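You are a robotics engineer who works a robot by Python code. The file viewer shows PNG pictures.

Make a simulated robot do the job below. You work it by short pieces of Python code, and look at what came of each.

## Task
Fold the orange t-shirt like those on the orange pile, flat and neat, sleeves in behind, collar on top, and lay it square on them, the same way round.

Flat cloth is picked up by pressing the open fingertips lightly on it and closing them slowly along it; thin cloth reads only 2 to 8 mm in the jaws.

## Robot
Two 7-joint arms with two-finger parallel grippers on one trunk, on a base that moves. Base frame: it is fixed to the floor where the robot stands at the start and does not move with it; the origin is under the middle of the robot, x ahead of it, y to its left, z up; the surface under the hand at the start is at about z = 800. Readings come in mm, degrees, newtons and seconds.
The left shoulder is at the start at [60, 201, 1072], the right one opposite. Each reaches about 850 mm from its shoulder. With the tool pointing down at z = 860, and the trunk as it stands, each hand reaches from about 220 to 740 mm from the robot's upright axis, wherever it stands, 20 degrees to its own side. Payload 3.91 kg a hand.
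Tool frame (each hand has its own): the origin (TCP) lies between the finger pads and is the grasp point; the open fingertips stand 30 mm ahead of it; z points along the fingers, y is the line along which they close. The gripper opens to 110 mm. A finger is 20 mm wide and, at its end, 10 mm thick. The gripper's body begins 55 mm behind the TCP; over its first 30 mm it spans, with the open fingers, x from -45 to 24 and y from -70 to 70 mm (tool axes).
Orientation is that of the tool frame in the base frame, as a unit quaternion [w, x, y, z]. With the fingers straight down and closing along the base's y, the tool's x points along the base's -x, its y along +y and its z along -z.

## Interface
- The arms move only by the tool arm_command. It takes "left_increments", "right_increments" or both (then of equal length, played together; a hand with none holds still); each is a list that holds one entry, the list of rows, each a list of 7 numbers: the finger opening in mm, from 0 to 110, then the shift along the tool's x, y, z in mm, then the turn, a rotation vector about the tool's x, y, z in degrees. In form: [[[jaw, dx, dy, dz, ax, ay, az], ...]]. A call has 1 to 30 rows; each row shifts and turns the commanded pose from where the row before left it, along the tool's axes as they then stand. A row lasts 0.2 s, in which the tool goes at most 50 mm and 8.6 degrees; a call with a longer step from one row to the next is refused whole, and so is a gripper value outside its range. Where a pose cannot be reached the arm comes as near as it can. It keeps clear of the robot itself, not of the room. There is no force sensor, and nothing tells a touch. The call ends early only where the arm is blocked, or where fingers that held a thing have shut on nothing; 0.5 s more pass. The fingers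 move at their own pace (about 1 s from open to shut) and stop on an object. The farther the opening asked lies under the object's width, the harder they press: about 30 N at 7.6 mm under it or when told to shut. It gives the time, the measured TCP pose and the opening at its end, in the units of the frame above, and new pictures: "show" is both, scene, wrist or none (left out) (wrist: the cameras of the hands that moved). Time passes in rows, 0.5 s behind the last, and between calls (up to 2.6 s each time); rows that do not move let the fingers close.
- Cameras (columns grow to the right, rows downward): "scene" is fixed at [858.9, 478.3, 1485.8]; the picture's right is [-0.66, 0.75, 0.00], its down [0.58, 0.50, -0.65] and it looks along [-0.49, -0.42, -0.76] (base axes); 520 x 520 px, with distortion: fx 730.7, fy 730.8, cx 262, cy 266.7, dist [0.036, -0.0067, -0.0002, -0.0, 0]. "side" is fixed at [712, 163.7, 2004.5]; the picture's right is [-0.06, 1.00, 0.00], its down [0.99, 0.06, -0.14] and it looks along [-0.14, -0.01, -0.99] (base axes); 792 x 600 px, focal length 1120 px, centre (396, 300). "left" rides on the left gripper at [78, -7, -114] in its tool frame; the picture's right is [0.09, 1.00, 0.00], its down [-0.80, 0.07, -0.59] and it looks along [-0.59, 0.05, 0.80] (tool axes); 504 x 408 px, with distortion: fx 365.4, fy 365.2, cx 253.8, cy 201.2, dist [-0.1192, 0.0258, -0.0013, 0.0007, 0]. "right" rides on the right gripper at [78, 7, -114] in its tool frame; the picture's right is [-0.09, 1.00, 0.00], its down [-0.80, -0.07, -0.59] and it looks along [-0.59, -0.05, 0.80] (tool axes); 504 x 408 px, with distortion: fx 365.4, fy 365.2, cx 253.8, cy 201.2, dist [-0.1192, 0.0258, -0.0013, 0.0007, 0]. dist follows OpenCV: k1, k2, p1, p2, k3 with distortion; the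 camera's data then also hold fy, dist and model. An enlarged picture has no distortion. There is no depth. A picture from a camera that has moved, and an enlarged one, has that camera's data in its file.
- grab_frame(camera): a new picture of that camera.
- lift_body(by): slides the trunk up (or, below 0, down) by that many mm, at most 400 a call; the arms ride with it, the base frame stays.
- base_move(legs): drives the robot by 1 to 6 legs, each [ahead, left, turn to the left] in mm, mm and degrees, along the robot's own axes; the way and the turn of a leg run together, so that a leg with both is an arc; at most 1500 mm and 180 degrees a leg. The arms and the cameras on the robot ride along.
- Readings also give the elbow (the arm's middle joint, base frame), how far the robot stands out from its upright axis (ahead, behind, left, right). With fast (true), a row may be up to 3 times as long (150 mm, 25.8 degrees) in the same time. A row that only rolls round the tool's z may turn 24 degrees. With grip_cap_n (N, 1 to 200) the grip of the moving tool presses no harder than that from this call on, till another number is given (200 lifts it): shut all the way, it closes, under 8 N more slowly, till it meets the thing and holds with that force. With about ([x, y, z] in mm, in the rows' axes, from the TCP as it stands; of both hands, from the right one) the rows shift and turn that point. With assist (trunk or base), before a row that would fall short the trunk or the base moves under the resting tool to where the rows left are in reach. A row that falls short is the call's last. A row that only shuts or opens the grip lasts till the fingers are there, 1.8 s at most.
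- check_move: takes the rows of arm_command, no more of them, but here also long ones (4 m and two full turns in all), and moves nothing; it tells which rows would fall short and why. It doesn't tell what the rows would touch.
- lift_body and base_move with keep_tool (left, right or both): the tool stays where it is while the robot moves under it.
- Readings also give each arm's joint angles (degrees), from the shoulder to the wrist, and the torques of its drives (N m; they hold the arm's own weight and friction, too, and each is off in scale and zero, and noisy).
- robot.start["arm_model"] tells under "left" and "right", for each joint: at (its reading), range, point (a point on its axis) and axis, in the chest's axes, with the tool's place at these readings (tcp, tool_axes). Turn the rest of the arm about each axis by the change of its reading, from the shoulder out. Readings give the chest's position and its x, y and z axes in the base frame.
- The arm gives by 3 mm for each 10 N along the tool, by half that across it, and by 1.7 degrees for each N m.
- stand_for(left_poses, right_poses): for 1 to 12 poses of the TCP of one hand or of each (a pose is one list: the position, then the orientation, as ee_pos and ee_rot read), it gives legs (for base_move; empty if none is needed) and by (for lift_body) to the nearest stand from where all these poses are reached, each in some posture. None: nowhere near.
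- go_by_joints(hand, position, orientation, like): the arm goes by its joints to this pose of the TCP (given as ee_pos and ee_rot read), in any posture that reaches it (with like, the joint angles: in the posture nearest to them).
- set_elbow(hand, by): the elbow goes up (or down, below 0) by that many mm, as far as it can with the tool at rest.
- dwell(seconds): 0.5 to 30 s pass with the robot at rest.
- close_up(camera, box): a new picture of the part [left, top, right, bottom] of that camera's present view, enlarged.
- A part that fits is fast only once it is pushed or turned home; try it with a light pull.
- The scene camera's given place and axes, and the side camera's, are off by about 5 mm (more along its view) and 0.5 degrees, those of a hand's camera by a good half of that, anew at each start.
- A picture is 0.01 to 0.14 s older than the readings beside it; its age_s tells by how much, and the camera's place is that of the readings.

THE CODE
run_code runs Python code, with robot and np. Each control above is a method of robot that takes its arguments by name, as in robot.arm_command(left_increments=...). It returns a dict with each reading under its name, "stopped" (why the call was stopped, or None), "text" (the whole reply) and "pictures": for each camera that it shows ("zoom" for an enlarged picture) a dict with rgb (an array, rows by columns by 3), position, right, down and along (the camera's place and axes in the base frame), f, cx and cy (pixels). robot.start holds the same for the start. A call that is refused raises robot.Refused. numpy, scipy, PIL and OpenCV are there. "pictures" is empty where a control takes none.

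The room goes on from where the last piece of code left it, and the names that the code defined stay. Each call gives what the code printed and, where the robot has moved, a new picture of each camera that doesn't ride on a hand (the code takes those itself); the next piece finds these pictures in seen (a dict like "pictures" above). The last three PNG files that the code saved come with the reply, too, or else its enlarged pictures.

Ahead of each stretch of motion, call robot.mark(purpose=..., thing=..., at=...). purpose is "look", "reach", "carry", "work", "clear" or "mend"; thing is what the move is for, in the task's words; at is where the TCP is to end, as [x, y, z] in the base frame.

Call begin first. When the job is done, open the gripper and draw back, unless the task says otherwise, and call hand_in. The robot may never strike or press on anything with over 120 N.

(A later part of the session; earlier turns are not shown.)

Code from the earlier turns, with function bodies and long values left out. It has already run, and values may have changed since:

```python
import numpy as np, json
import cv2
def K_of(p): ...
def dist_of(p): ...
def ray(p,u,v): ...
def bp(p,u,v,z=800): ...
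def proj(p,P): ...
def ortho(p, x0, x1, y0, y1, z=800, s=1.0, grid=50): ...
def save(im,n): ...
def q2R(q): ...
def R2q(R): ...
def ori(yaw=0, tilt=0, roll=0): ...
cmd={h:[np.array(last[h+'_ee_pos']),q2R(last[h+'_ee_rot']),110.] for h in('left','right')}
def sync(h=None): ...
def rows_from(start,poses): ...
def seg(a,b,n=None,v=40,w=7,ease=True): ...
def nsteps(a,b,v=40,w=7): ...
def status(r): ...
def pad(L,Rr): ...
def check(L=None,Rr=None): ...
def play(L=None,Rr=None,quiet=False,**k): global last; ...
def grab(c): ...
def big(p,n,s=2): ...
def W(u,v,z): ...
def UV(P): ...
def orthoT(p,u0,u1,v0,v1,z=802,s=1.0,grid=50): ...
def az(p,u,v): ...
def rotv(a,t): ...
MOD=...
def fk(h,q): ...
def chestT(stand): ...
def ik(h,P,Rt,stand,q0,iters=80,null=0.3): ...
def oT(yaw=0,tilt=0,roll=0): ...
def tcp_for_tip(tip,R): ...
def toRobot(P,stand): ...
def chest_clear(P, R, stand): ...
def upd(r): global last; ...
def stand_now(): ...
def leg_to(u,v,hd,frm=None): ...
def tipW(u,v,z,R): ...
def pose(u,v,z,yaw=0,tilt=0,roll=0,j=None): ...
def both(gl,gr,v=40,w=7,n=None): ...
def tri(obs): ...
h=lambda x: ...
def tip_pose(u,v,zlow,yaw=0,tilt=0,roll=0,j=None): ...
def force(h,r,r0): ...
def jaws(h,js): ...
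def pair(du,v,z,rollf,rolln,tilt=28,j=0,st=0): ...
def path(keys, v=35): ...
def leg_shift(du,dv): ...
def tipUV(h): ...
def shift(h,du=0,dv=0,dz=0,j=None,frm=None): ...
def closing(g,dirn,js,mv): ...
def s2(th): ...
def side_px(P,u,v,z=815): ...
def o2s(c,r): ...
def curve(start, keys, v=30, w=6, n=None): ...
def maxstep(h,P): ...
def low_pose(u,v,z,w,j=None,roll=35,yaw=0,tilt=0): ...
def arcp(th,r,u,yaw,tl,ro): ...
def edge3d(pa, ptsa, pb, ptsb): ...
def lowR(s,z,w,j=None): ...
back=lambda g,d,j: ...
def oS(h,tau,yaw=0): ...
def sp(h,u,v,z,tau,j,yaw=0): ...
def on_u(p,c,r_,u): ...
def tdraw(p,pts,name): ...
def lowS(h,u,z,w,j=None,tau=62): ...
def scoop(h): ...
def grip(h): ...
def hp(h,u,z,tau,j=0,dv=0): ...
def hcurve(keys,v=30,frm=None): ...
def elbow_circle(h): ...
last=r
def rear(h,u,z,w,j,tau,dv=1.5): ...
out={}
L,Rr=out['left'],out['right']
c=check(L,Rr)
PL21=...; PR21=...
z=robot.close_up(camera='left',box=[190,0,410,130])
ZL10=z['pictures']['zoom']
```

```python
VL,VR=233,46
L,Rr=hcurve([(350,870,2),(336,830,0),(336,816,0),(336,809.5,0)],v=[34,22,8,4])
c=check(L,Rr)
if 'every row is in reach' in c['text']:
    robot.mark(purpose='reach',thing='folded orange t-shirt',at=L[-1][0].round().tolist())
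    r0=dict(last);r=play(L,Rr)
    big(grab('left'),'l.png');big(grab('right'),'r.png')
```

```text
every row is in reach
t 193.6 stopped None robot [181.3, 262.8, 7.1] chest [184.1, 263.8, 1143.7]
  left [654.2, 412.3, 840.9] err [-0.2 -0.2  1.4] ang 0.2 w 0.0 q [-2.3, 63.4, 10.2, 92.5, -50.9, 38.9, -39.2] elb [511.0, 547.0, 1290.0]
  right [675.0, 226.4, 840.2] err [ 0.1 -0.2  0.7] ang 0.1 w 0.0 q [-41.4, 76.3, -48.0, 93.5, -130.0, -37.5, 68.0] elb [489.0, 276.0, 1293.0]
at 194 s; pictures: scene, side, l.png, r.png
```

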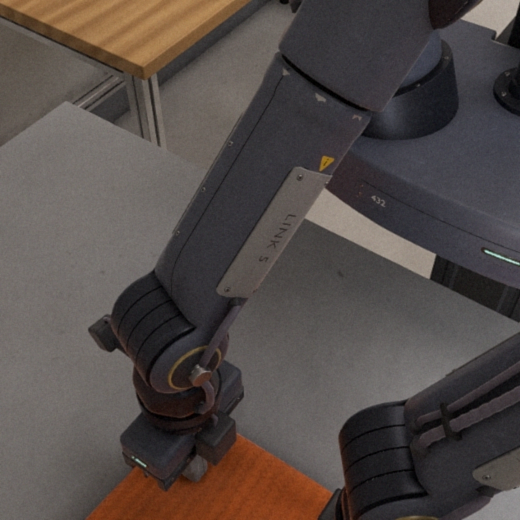

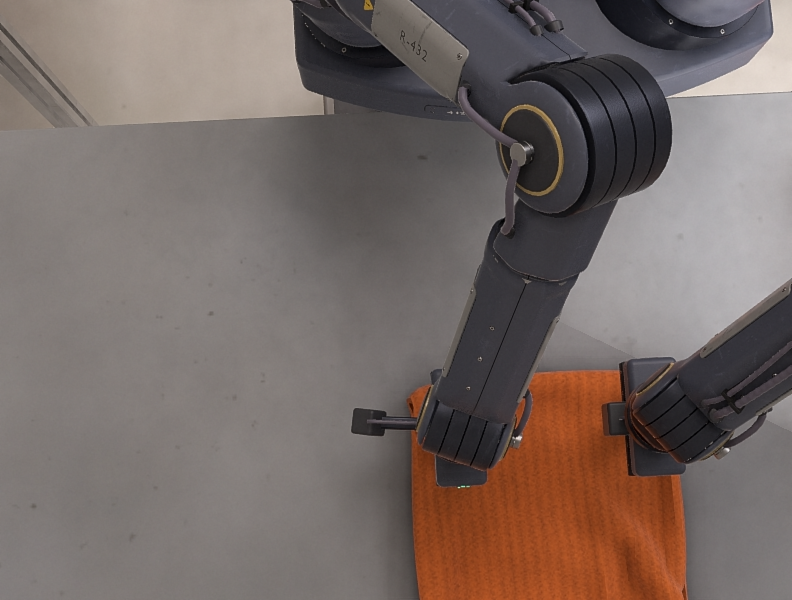

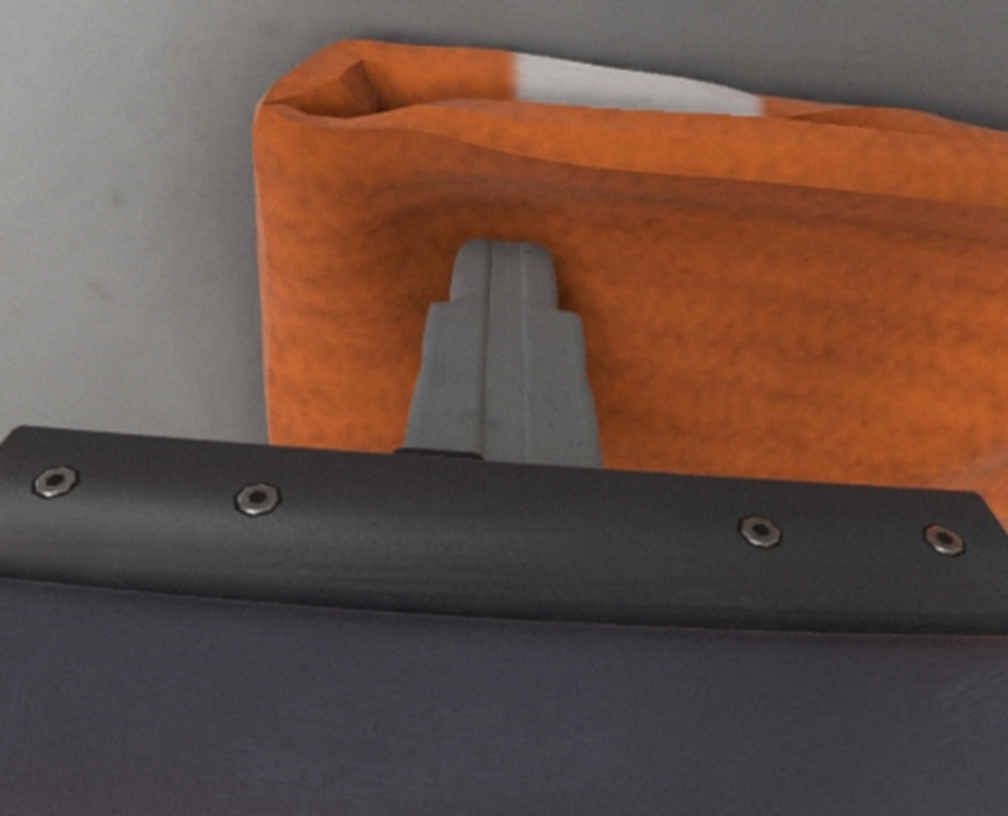

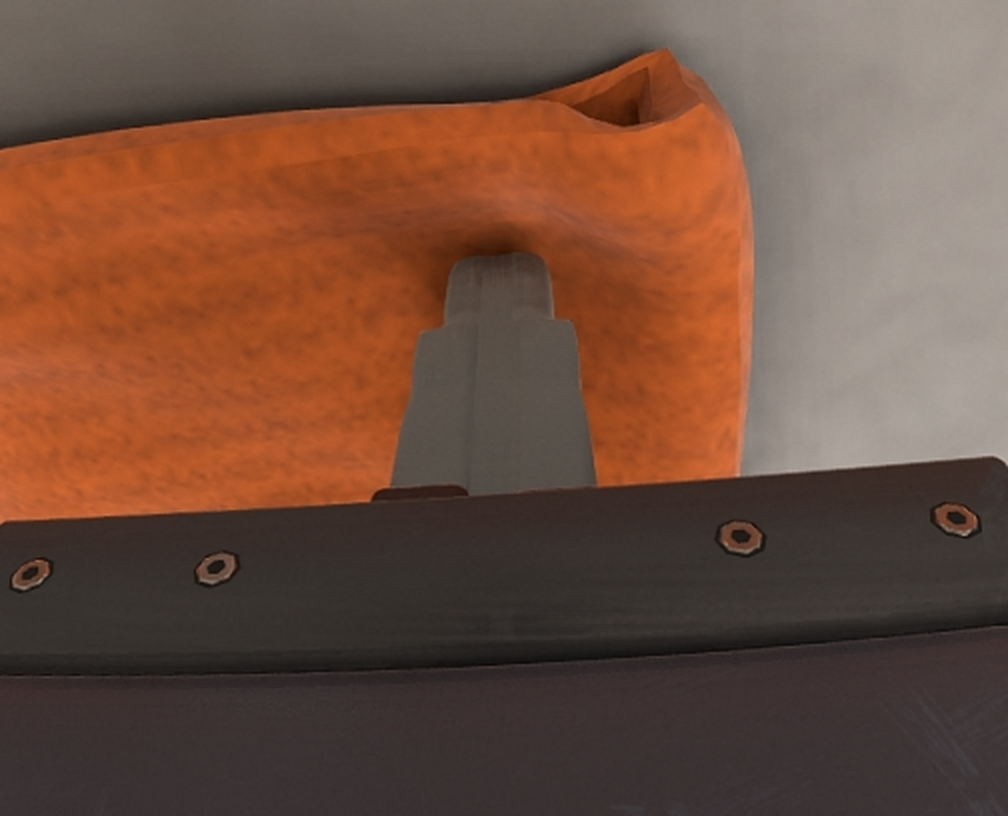

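```python
import inspect
print(stand_now(), tipUV('left'), tipUV('right'), VL, VR)
p=grab('side'); save(p['rgb'],'side_now.png')
p2=grab('scene'); save(p2['rgb'],'scene_now.png')
```

```text
(np.float64(-147.77610821948636), np.float64(136.84250742917078), np.float64(0.7539474452441706), np.float64(1143.7)) [336.  233.  809.5] [336.   46.  809.5] 233 46
at 194 s; pictures: side_now.png, scene_now.png
```

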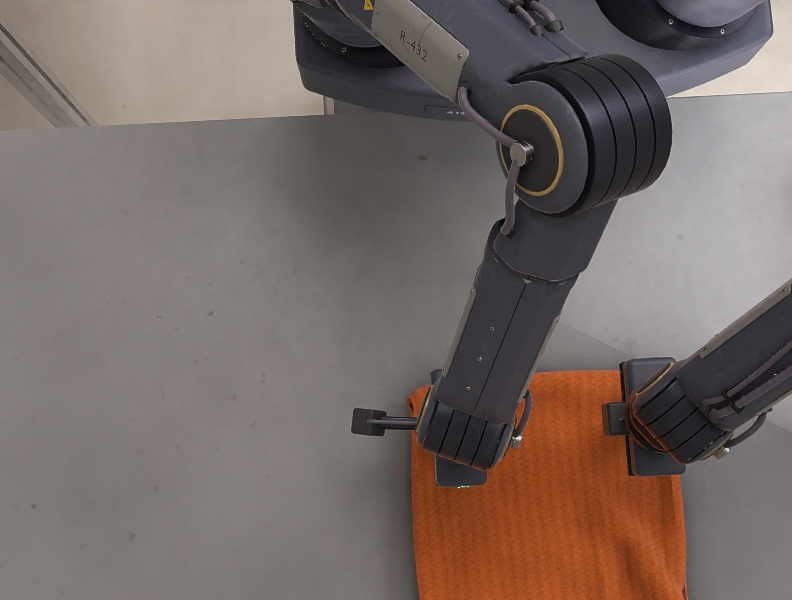

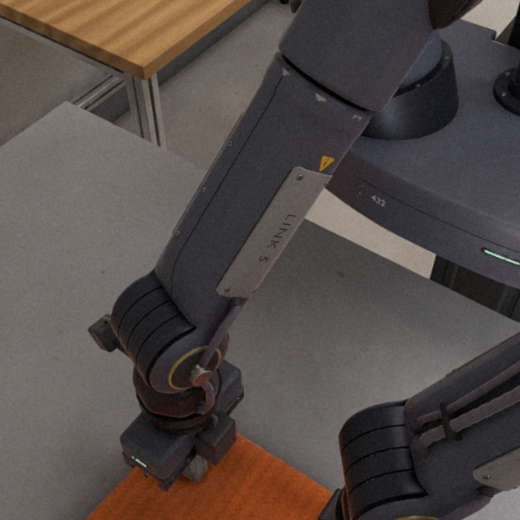

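```python
robot.mark(purpose='carry',thing='folded orange t-shirt, slid to the table edge',at=[float(x) for x in W(1,140,840)])
r=robot.base_move(legs=[leg_shift(-335,0)]);upd(r);status(r)
print(stand_now(),tipUV('left'),tipUV('right'))
p=grab('side');save(orthoT(p,-120,420,-100,400,z=806,s=1.6),'o.png')
pl=grab('left');pr=grab('right')
save(np.hstack([pl['rgb'],pr['rgb']]),'h.png')
```

```text
t 195.7 stopped None robot [-145.0, 226.3, 7.1] chest [-145.6, 227.2, 1143.6]
  left [326.9, 375.7, 841.0] err [0. 0. 0.] ang 0.0 w 0.0 q [-2.2, 63.6, 10.2, 92.1, -50.9, 38.9, -39.3] elb [185.0, 511.0, 1289.0]
  right [347.0, 189.6, 840.3] err [0. 0. 0.] ang 0.0 w 0.0 q [-41.3, 76.5, -48.0, 93.2, -130.0, -37.6, 68.1] elb [162.0, 240.0, 1292.0]
(np.float64(-479.5013110189914), np.float64(136.6429388262288), np.float64(0.7134396379649361), np.float64(1143.6)) [  6.6 232.4 811. ] [  6.1  45.3 810.3]
at 196 s; pictures: scene, side, o.png, h.png
```

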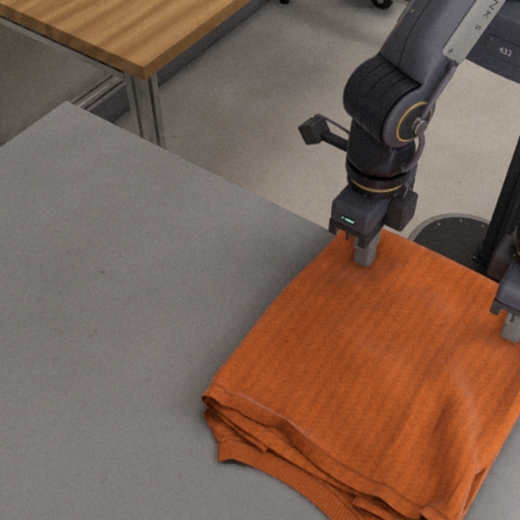

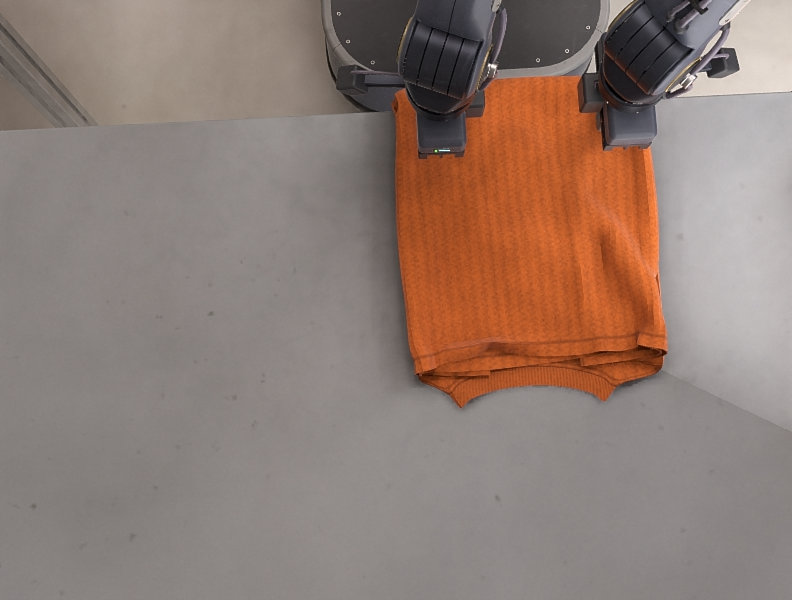

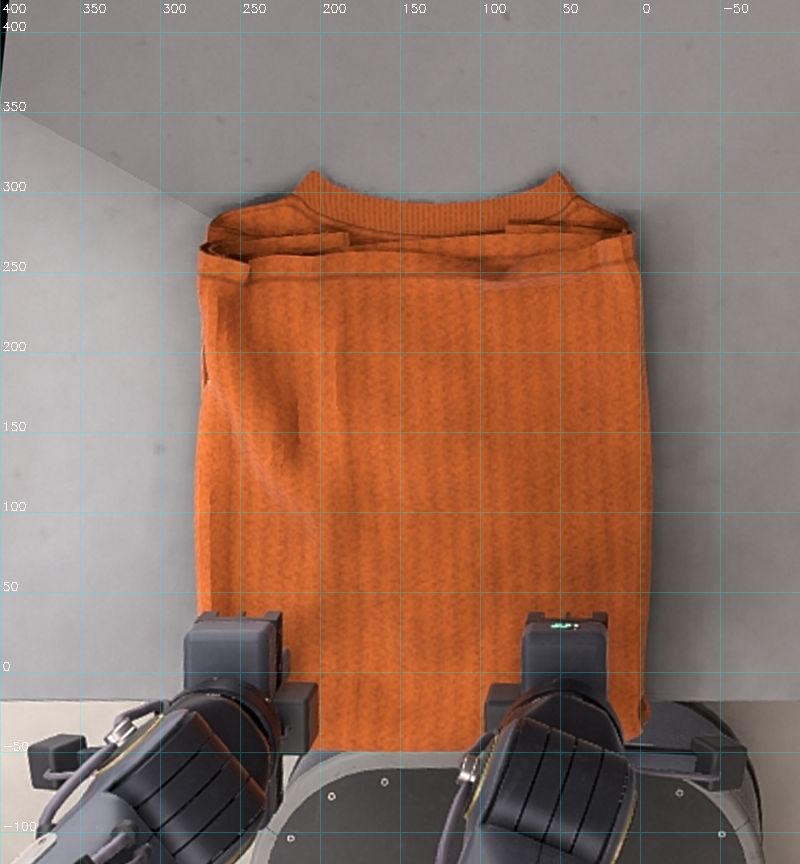

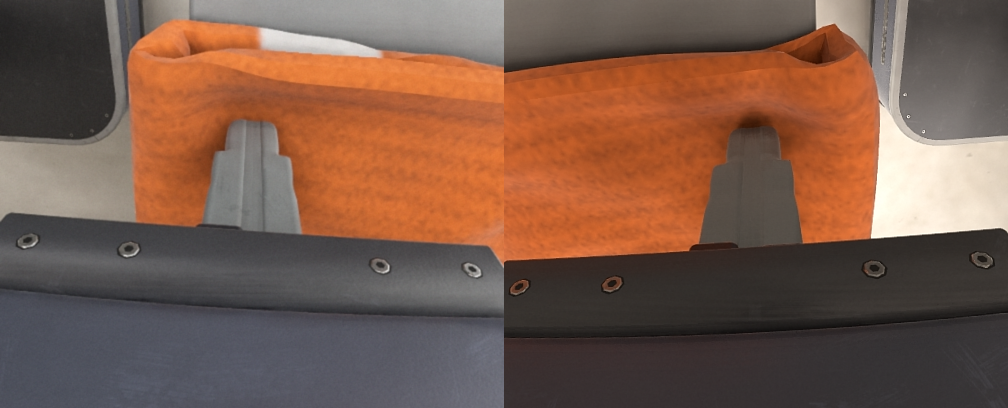

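```python
L,Rr=hcurve([(6,830,0,0),(2,858,25,40),(-4,872,62,80)],v=25)
print(len(L),maxstep('left',L),maxstep('right',Rr))
c=check(L,Rr)
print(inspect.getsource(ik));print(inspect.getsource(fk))
am=robot.start['arm_model']
for hh in('left','right'):
    print(hh,[ (j['range']) for j in (am[hh]['joints'] if 'joints' in am[hh] else am[hh])] if True else '')
```

```text
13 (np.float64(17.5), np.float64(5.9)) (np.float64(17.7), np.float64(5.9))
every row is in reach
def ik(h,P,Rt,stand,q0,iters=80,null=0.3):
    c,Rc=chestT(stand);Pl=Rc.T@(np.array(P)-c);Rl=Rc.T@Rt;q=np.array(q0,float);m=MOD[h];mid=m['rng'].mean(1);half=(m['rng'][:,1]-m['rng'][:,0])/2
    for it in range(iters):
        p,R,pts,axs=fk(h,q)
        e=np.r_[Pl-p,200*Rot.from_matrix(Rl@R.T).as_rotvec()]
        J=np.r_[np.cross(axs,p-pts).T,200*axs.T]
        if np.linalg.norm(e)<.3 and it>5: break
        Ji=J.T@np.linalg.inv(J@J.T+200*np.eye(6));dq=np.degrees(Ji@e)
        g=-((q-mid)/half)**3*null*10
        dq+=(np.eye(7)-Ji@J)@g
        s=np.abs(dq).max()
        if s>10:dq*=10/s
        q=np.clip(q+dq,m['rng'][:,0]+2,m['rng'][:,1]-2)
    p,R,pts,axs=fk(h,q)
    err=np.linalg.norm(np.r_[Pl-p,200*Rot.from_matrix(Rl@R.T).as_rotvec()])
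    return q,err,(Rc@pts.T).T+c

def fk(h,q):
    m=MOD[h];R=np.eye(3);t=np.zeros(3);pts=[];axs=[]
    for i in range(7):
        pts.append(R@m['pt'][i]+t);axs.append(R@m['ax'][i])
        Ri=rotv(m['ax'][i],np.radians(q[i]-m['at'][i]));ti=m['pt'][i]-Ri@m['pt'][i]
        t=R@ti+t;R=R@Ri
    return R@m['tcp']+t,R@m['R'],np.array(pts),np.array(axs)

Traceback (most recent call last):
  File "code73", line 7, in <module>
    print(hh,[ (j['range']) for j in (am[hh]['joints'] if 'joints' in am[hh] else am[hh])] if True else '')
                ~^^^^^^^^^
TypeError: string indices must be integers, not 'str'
at 196 s; pictures: scene, side
```

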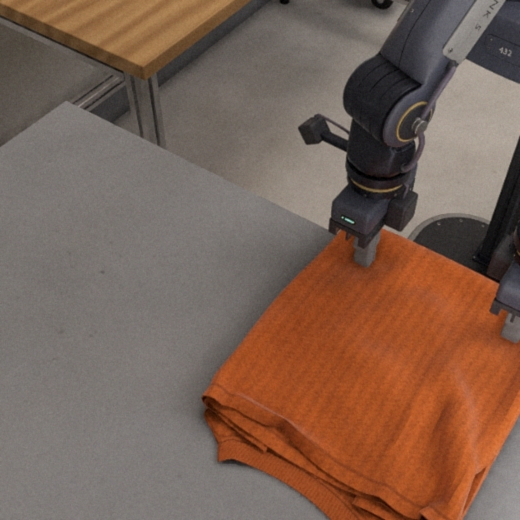

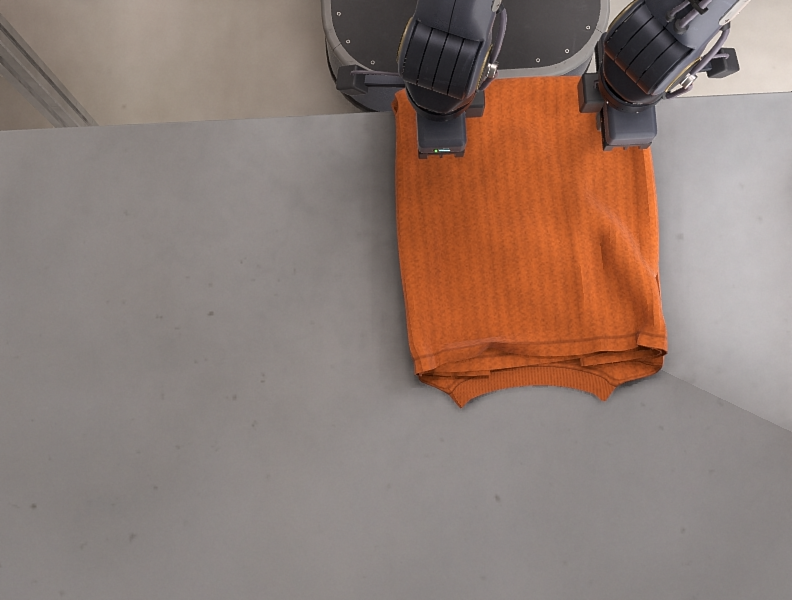

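```python
print(MOD['left']['rng'],MOD['right']['rng'])
for ur in(-130,-160,-200,-240):
  for zc in(1143.6,1100):
    out=[]
    for tau in(0,-15,-30,-45,-60):
        s=[]
        for hh in('left','right'):
            q=np.array(last[hh+'_joint angles'],float)
            for t_ in np.linspace(0,tau,5):
                P,R,j=sp(hh,350,614+(93.5 if hh=='left' else -93.5),856,t_,0)
                q,e,pts=ik(hh,P,R,(ur,614,0,zc),q)
            s.append('%.0f'%e+('' if e>2 else '(%d,%d,%d)'%(q[3],q[5],q[6])))
        out.append('%d:'%tau+'/'.join(s))
    print(ur,zc,' '.join(out))
```

```text
[[-129.  129.]
 [ -84.  118.]
 [-147.  147.]
 [   2.  152.]
 [-164.  164.]
 [-115.  115.]
 [-172.  172.]] [[-129.  129.]
 [ -84.  118.]
 [-147.  147.]
 [   2.  152.]
 [-164.  164.]
 [-115.  115.]
 [-172.  172.]]
-130 1143.6 0:0(95,42,-41)/0(95,-48,63) -15:0(80,62,-54)/0(79,-68,71) -30:0(62,82,-61)/0(62,-87,78) -45:0(40,103,-67)/0(40,-107,85) -60:91/101
-130 1100 0:0(96,47,-43)/0(95,-53,65) -15:0(80,66,-54)/0(80,-72,72) -30:0(64,85,-61)/0(63,-91,78) -45:0(44,105,-66)/0(44,-110,84) -60:111/119
-160 1143.6 0:0(88,45,-45)/0(88,-51,66) -15:0(71,66,-57)/0(71,-72,74) -30:0(51,87,-65)/0(51,-92,81) -45:0(21,113,-73)/17 -60:137/170
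-160 1100 0:0(88,50,-47)/0(88,-56,67) -15:0(72,70,-57)/0(72,-76,74) -30:0(53,90,-64)/0(53,-95,81) -45:2/22 -60:130/157
-200 1143.6 0:0(77,51,-50)/0(77,-56,69) -15:0(58,72,-61)/0(58,-77,78) -30:0(32,97,-70)/0(32,-100,87) -45:100/123 -60:177/277
-200 1100 0:0(78,55,-51)/0(78,-61,70) -15:0(59,76,-61)/0(59,-81,78) -30:0(35,99,-69)/0(35,-103,86) -45:86/109 -60:206/264
-240 1143.6 0:0(66,56,-56)/0(66,-61,74) -15:0(42,80,-67)/0(42,-84,83) -30:66/72 -45:200/254 -60:217/401
-240 1100 0:0(66,60,-56)/0(66,-65,74) -15:0(44,83,-66)/0(44,-87,83) -30:36/45 -45:188/238 -60:234/386
at 196 s; pictures: none, as the robot has not moved
```

```python
robot.mark(purpose='reach',thing='fold of the folded orange t-shirt',at=[float(x) for x in W(-50,140,815)])
L,Rr=hcurve([(6,832,0,0),(2,860,25,40),(-4,872,62,80)],v=25)
r=play(L,Rr)
if not r['stopped']:
    r=robot.base_move(legs=[leg_shift(-60,0)]);upd(r);status(r)
    print(stand_now(),tipUV('left'),tipUV('right'))
    pl=grab('left');pr=grab('right')
    save(np.vstack([cv2.resize(pl['rgb'],None,fx=1.6,fy=1.6),cv2.resize(pr['rgb'],None,fx=1.6,fy=1.6)]),'h.png')
    p=grab('side');save(orthoT(p,-120,350,-100,400,z=812,s=1.6),'o.png')
```

```text
t 199.3 stopped None robot [-145.0, 226.2, 7.1] chest [-143.3, 227.4, 1143.9]
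  left [291.0, 372.3, 885.9] err [ 0.9  0.1 -0.2] ang 0.1 w 80.3 q [-10.6, 72.1, 1.7, 128.3, -160.5, 83.3, 73.3] elb [205.0, 453.0, 1262.0]
  right [310.9, 186.5, 885.8] err [ 0.3  0.1 -0.3] ang 0.3 w 80.0 q [-16.1, 72.2, -3.1, 128.8, -157.9, 81.9, 79.2] elb [239.0, 120.0, 1272.0]
t 200.6 stopped None robot [-204.6, 220.7, 6.9] chest [-202.0, 220.6, 1143.9]
  left [232.4, 364.9, 886.0] err [0. 0. 0.] ang 0.0 w 80.3 q [-10.6, 72.1, 1.7, 128.3, -160.5, 83.3, 73.3] elb [147.0, 446.0, 1262.0]
  right [252.2, 179.0, 886.0] err [0. 0. 0.] ang 0.0 w 80.0 q [-16.1, 72.1, -3.1, 128.8, -157.9, 81.8, 79.2] elb [181.0, 113.0, 1272.0]
(np.float64(-536.2849553598645), np.float64(136.27181166575957), np.float64(0.6153639112881546), np.float64(1143.9)) [-62.2 232.  871.9] [-63.   45.1 871.8]
at 201 s; pictures: scene, side, h.png, o.png
```

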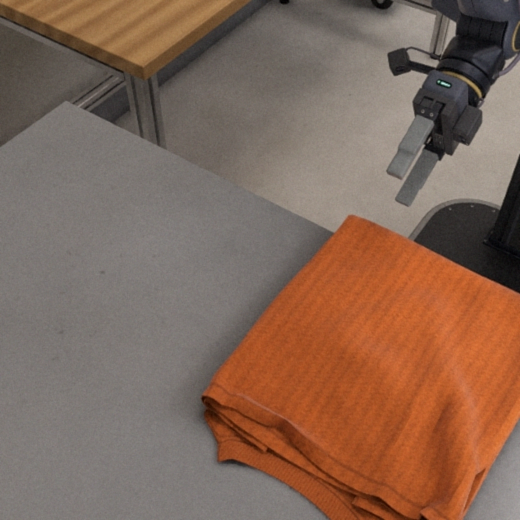

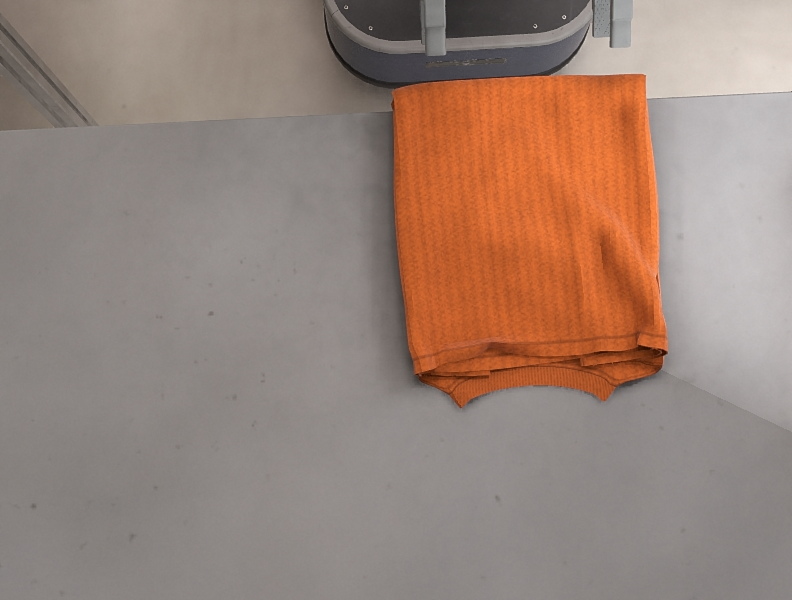

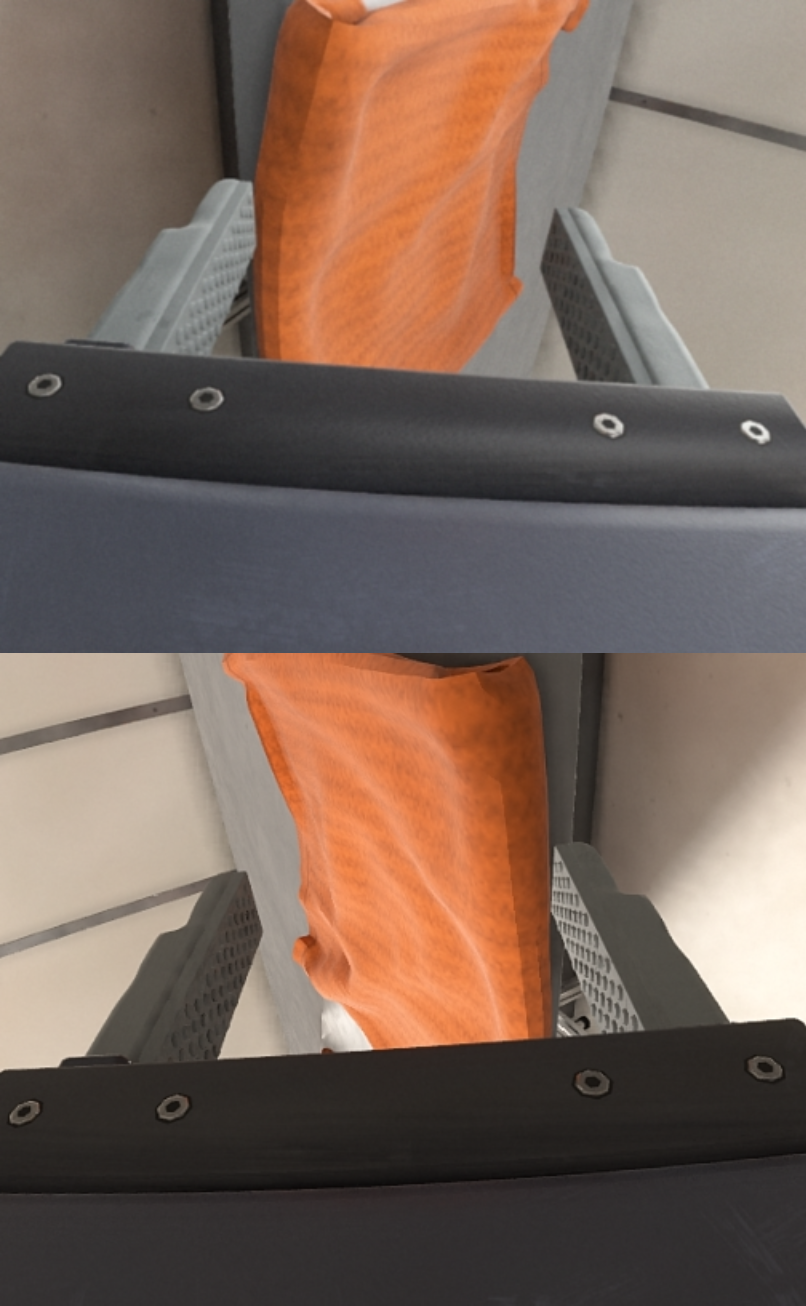

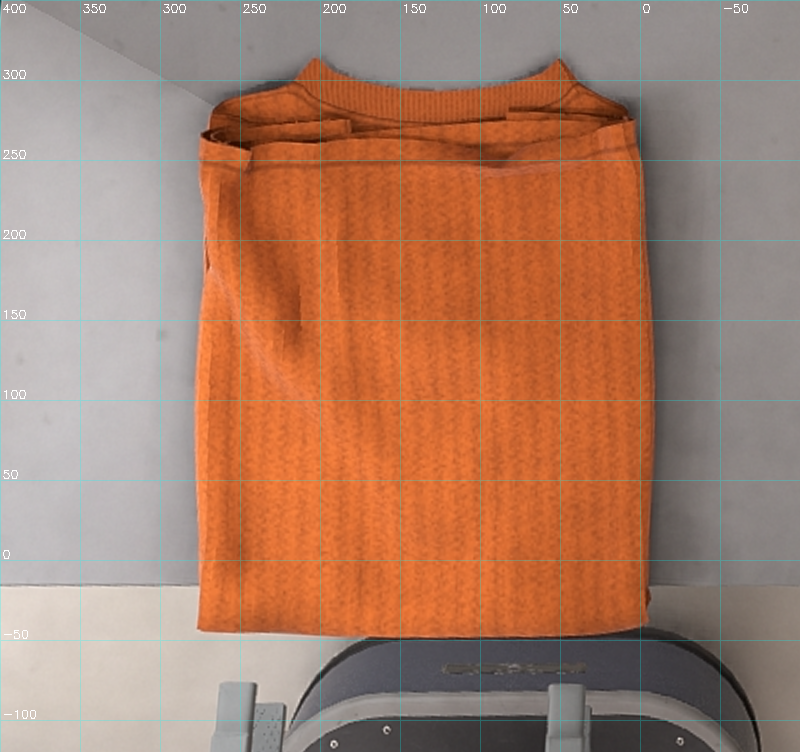

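```python
def under(hh,n=None):
    return curve(cmd[hh],[lowS(hh,-79,798,72),lowS(hh,-66,780,72),lowS(hh,-42,778,72),lowS(hh,-27.5,784,72)],v=[18,12,10,8],n=n)
L=under('left');Rr=under('right',len(L))
print(len(L),maxstep('left',L));c=check(L,Rr)
if 'every row is in reach' in c['text']:
    r=play(L,Rr)
    pl=grab('left');pr=grab('right')
    save(np.vstack([cv2.resize(pl['rgb'],None,fx=1.6,fy=1.6),cv2.resize(pr['rgb'],None,fx=1.6,fy=1.6)]),'h.png')
```

```text
10 (np.float64(14.8), np.float64(0.0))
every row is in reach
t 203.1 stopped None robot [-204.6, 220.7, 6.9] chest [-201.3, 220.6, 1144.9]
  left [283.9, 371.5, 829.7] err [ 0.3 -0.  -0.2] ang 0.1 w 72.3 q [-11.0, 79.6, -4.7, 113.8, -163.9, 74.9, 76.6] elb [160.0, 428.0, 1224.0]
  right [304.8, 185.4, 830.0] err [ 0.7 -0.3  0.1] ang 0.2 w 72.0 q [-12.6, 79.9, -6.1, 114.1, -162.2, 75.3, 78.6] elb [197.0, 113.9, 1226.0]
at 203 s; pictures: scene, side, h.png
```

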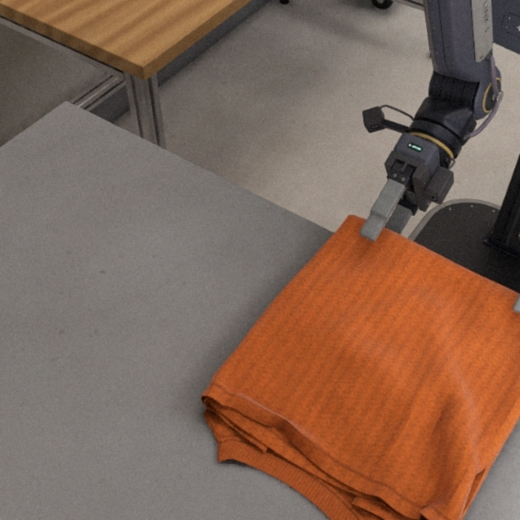

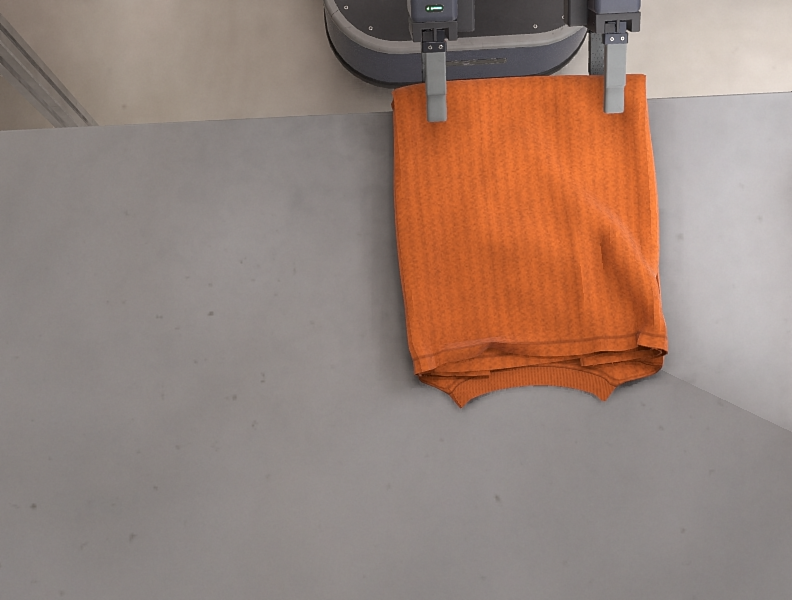

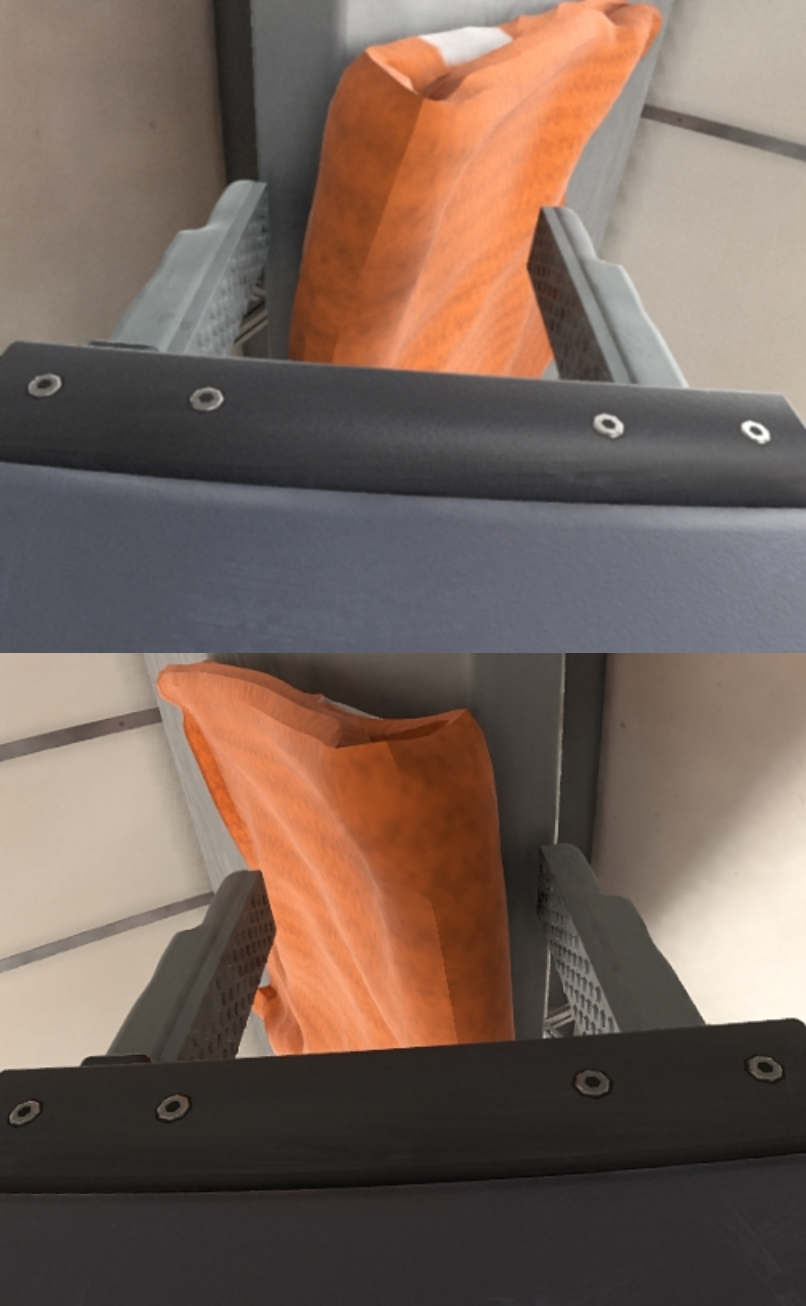

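```python
def grip8(hh):
    P=[lowS(hh,-27,790,72,64),lowS(hh,-26.3,796,64,54),lowS(hh,-26,801,54,44)]
    for w,j in[(44,34),(34,24),(24,14),(15,0),(11.5,0),(10.5,0),(10.4,0)]: P.append(lowS(hh,-26,803,w,j))
    return P
L=grip8('left');Rr=grip8('right');c=check(L,Rr)
if 'every row is in reach' in c['text']:
    r=play(L,Rr)
    pl=grab('left');pr=grab('right')
    save(np.vstack([cv2.resize(pl['rgb'],None,fx=1.6,fy=1.6),cv2.resize(pr['rgb'],None,fx=1.6,fy=1.6)]),'h.png')
    p=grab('side');save(orthoT(p,-120,350,-100,400,z=812,s=1.6),'o.png')
```

```text
every row is in reach
t 205.3 stopped None robot [-204.5, 220.7, 6.9] chest [-201.6, 220.6, 1144.9]
  left [271.6, 370.4, 822.6] err [0.9 0.3 0.9] ang 0.3 w 9.0 q [-10.9, 81.7, -4.7, 114.6, -164.1, 78.2, 77.3] elb [163.0, 425.0, 1213.0]
  right [292.7, 184.4, 823.5] err [1.5 0.2 1.8] ang 0.7 w 8.2 q [-12.4, 82.0, -6.0, 114.9, -162.5, 78.6, 79.5] elb [198.0, 118.0, 1214.0]
at 205 s; pictures: scene, side, h.png, o.png
```

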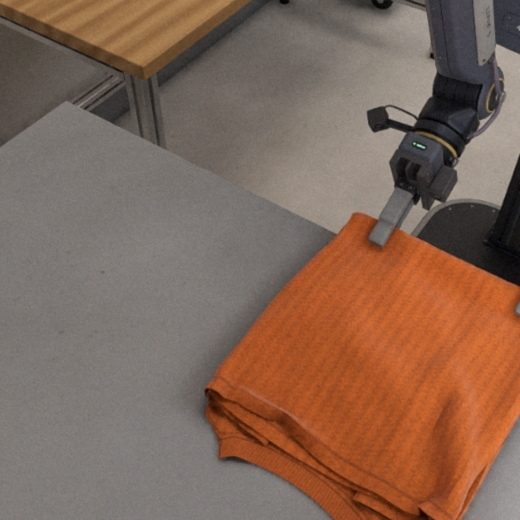

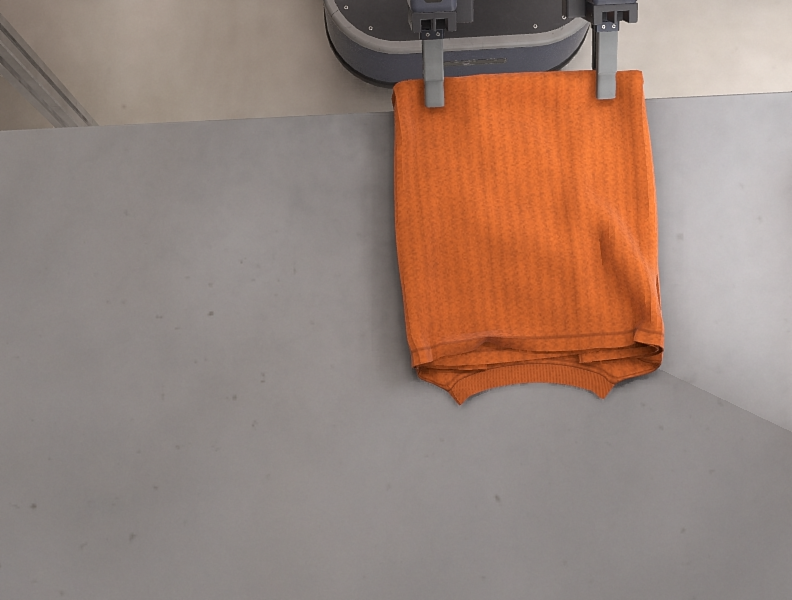

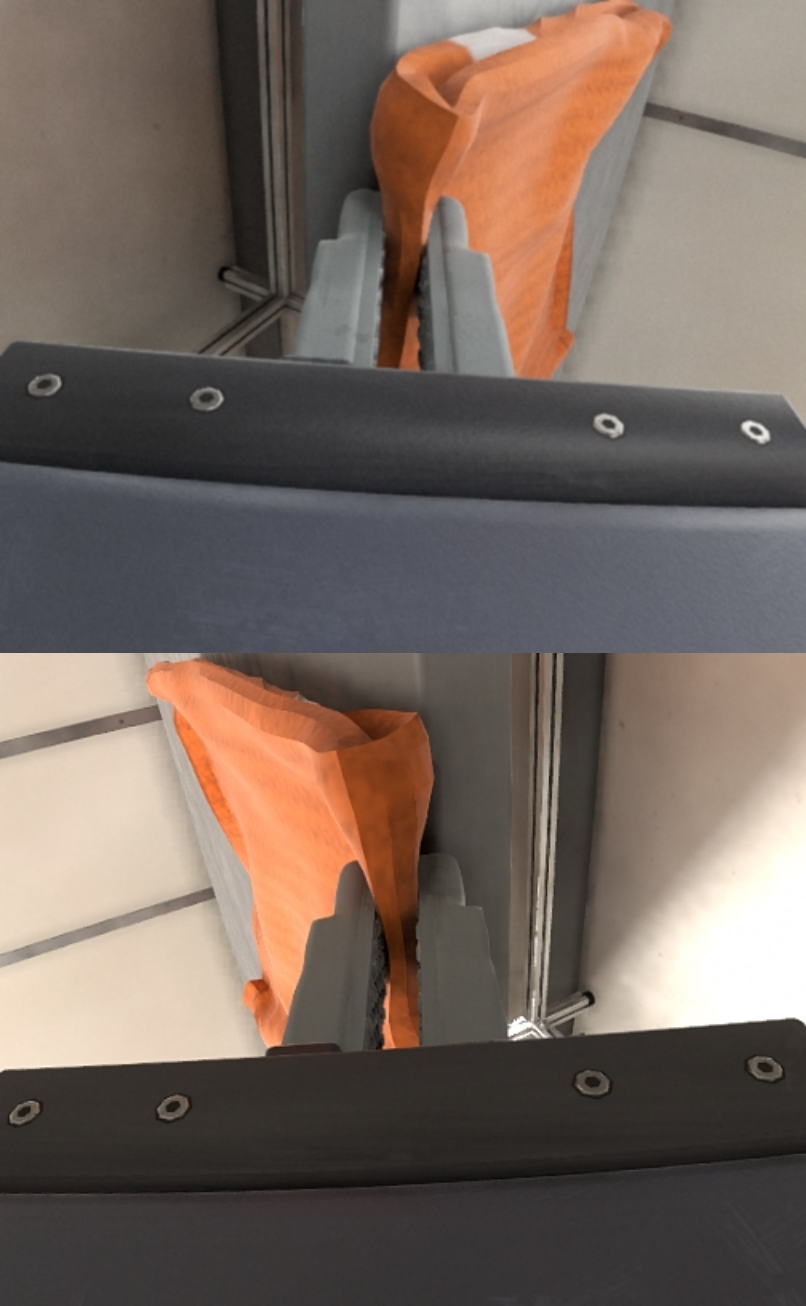

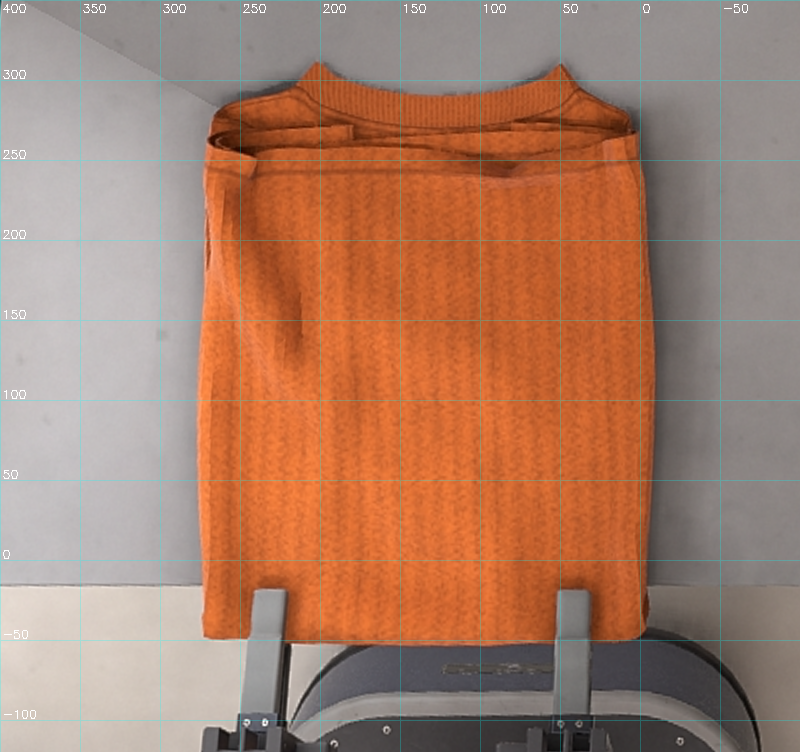

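```python
def trace(keys,stand,vc,q0=None,show=True):
    res={}
    for hh in('left','right'):
        q=np.array(q0[hh] if q0 else last[hh+'_joint angles'],float);prev=None;o=[]
        for k in keys:
            ks=[k] if prev is None else [np.array(prev)+(np.array(k)-prev)*t for t in(.25,.5,.75,1)]
            for kk in ks:
                P,R,j=sp(hh,kk[0],vc+(93.5 if hh=='left' else -93.5),kk[1],kk[2],0)
                q,e,pts=ik(hh,P,R,stand,q)
            prev=k;o.append((k,round(e),q.round().astype(int).tolist(),UV(pts[3]).round()))
        res[hh]=q
        if show:
            print(hh)
            for x in o: print('  ',x)
    return res
st=stand_now()
q1=trace([(-23.5,807.6,62),(-15,880,48),(0,980,30),(0,1080,15),(-30,1160,5),(-150,1200,0),(-290,1205,0)],st,139.5)
for ur in(-200,):
    trace([(45,1205,0),(45,1160,0),(90,1080,-5),(170,1000,-15),(260,920,-25),(345,860,-30)],(ur,614,0,1143.6),614,q1)
print(MOD['left']['pt'][:2])
```

```text
left
   ((-23.5, 807.6, 62), 0, [-17, 83, -10, 114, -162, 76, 84], array([-158.,  266., 1219.]))
   ((-15, 880, 48), 0, [-19, 60, -7, 120, -152, 47, 70], array([-205.,  309., 1340.]))
   ((0, 980, 30), 0, [-29, 40, -14, 109, -65, 19, -16], array([-289.,  331., 1425.]))
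   ((0, 1080, 15), 0, [-15, 33, 8, 90, -35, 55, -52], array([-301.,  391., 1427.]))
   ((-30, 1160, 5), 0, [-17, 31, 10, 78, -26, 78, -59], array([-316.,  392., 1436.]))
   ((-150, 1200, 0), 0, [-22, 15, 12, 92, -20, 85, -53], array([-398.,  419., 1463.]))
   ((-290, 1205, 0), 0, [-28, -4, 18, 112, -13, 87, -43], array([-501.,  462., 1459.]))
right
   ((-23.5, 807.6, 62), 0, [-14, 82, -8, 115, -162, 77, 81], array([-151.,    0., 1216.]))
   ((-15, 880, 48), 0, [-18, 59, -5, 120, -150, 48, 69], array([-199.,  -39., 1337.]))
   ((0, 980, 30), 0, [-29, 40, -14, 109, -66, 20, -14], array([-287.,  -56., 1425.]))
   ((0, 1080, 15), 0, [-15, 33, 8, 90, -35, 55, -51], array([-298., -116., 1429.]))
   ((-30, 1160, 5), 0, [-17, 30, 10, 78, -26, 78, -58], array([-313., -117., 1437.]))
   ((-150, 1200, 0), 0, [-22, 15, 12, 93, -20, 85, -52], array([-394., -146., 1463.]))
   ((-290, 1205, 0), 0, [-29, -4, 18, 112, -13, 87, -41], array([-493., -191., 1458.]))
left
   ((45, 1205, 0), 0, [-28, -4, 18, 112, -13, 87, -42], array([-162.,  940., 1457.]))
   ((45, 1160, 0), 0, [-27, -3, 18, 119, -14, 78, -41], array([-156.,  937., 1459.]))
   ((90, 1080, -5), 0, [-21, 12, 12, 121, -18, 65, -46], array([ -79.,  905., 1464.]))
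   ((170, 1000, -15), 0, [-14, 35, 7, 105, -19, 64, -55], array([  46.,  867., 1421.]))
   ((260, 920, -25), 0, [-8, 59, 5, 76, -17, 75, -65], array([ 146.,  836., 1321.]))
   ((345, 860, -30), 0, [-6, 83, 3, 36, -17, 94, -74], array([ 192.,  795., 1193.]))
right
   ((45, 1205, 0), 0, [-28, -4, 18, 111, -13, 87, -41], array([-161.,  287., 1457.]))
   ((45, 1160, 0), 0, [-27, -2, 18, 119, -14, 78, -41], array([-155.,  290., 1459.]))
   ((90, 1080, -5), 0, [-22, 12, 12, 121, -18, 65, -45], array([ -78.,  322., 1463.]))
   ((170, 1000, -15), 0, [-14, 35, 7, 105, -19, 64, -55], array([  46.,  360., 1420.]))
   ((260, 920, -25), 0, [-8, 59, 5, 76, -17, 75, -65], array([ 146.,  392., 1320.]))
   ((345, 860, -30), 0, [-6, 84, 3, 36, -17, 94, -73], array([ 192.,  432., 1192.]))
[[  58.6  145.7 -150.8]
 [  58.4  200.8    0.4]]
at 205 s; pictures: none, as the robot has not moved
```

```python
print('foot L',UV(bp(pr,587/1.6,(998-653)/1.6,0)).round(), 'foot R',UV(bp(pl,225/1.6,275/1.6,0)).round())
z=robot.close_up(camera='right',box=[280,0,420,260])['pictures']['zoom'];save(z['rgb'],'z.png')
keysL=[(-21,832,58),(-12,885,46),(0,975,28),(-2,1075,12),(-40,1150,6),(-150,1198,5),(-288,1205,5)]
L,Rr=hcurve(keysL,v=[14,22,28,28,26,28,24])
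print(len(L),maxstep('left',L));c=check(L[:30],Rr[:30])
```

```text
foot L [701. 934.   0.] foot R [ 717. -449.    0.]
29 (np.float64(29.3), np.float64(4.9))
every row is in reach
at 205 s; pictures: scene, side, z.png
```

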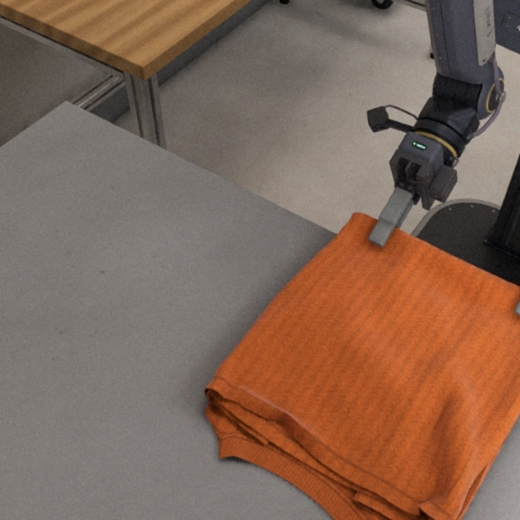

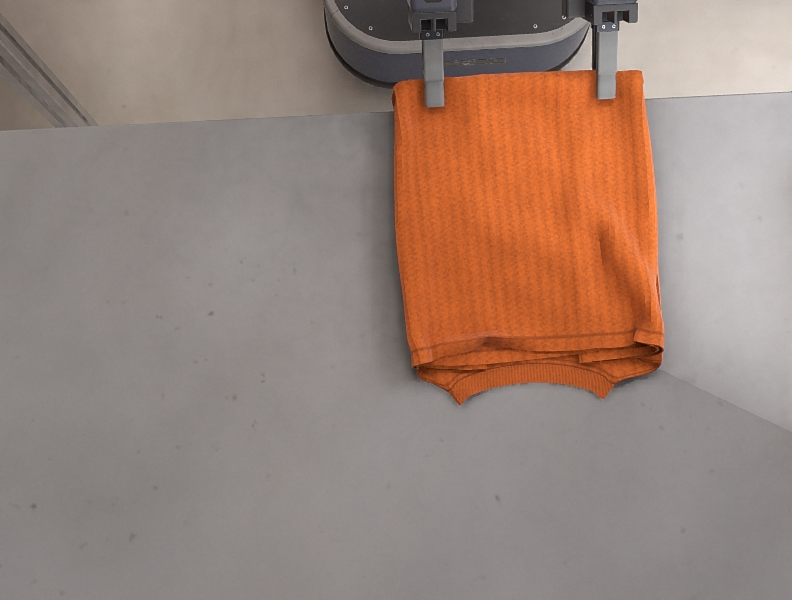

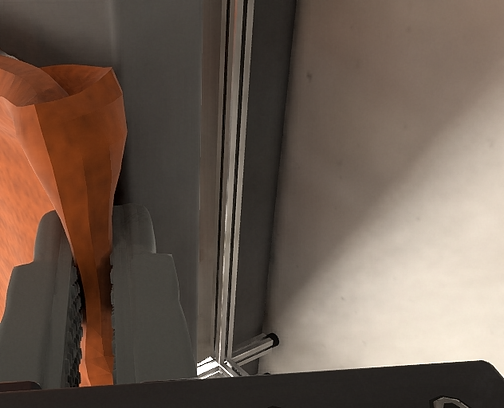

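```python
robot.mark(purpose='carry',thing='folded orange t-shirt, to the orange pile',at=[float(x) for x in W(345,614,885)])
keysL=[(-21,832,58),(-12,885,46),(2,975,28),(8,1075,12),(5,1165,5)]
L,Rr=hcurve(keysL,v=[14,22,28,26,20])
print(len(L),maxstep('left',L));c=check(L[:30],Rr[:30])
if 'every row is in reach' in c['text']:
    r=play(L,Rr)
    pl=grab('left');pr=grab('right')
    save(np.vstack([cv2.resize(pl['rgb'],None,fx=1.6,fy=1.6),cv2.resize(pr['rgb'],None,fx=1.6,fy=1.6)]),'h.png')
    big(grab('scene'),'s.png')
```

```text
20 (np.float64(27.5), np.float64(4.9))
every row is in reach
t 210.1 stopped None robot [-204.6, 220.7, 6.9] chest [-201.3, 221.1, 1143.7]
  left [323.3, 376.1, 1194.6] err [ 0.5  0.2 -0.3] ang 0.2 w 8.1 q [-14.0, 36.1, 14.7, 67.9, -28.9, 82.6, -59.9] elb [17.0, 499.0, 1417.0]
  right [342.5, 190.5, 1195.4] err [-0.8  0.5  0.5] ang 0.2 w 7.5 q [-57.8, 56.4, -79.6, 69.1, -144.1, -84.7, 80.9] elb [10.0, 204.0, 1402.0]
at 211 s; pictures: scene, side, h.png, s.png
```

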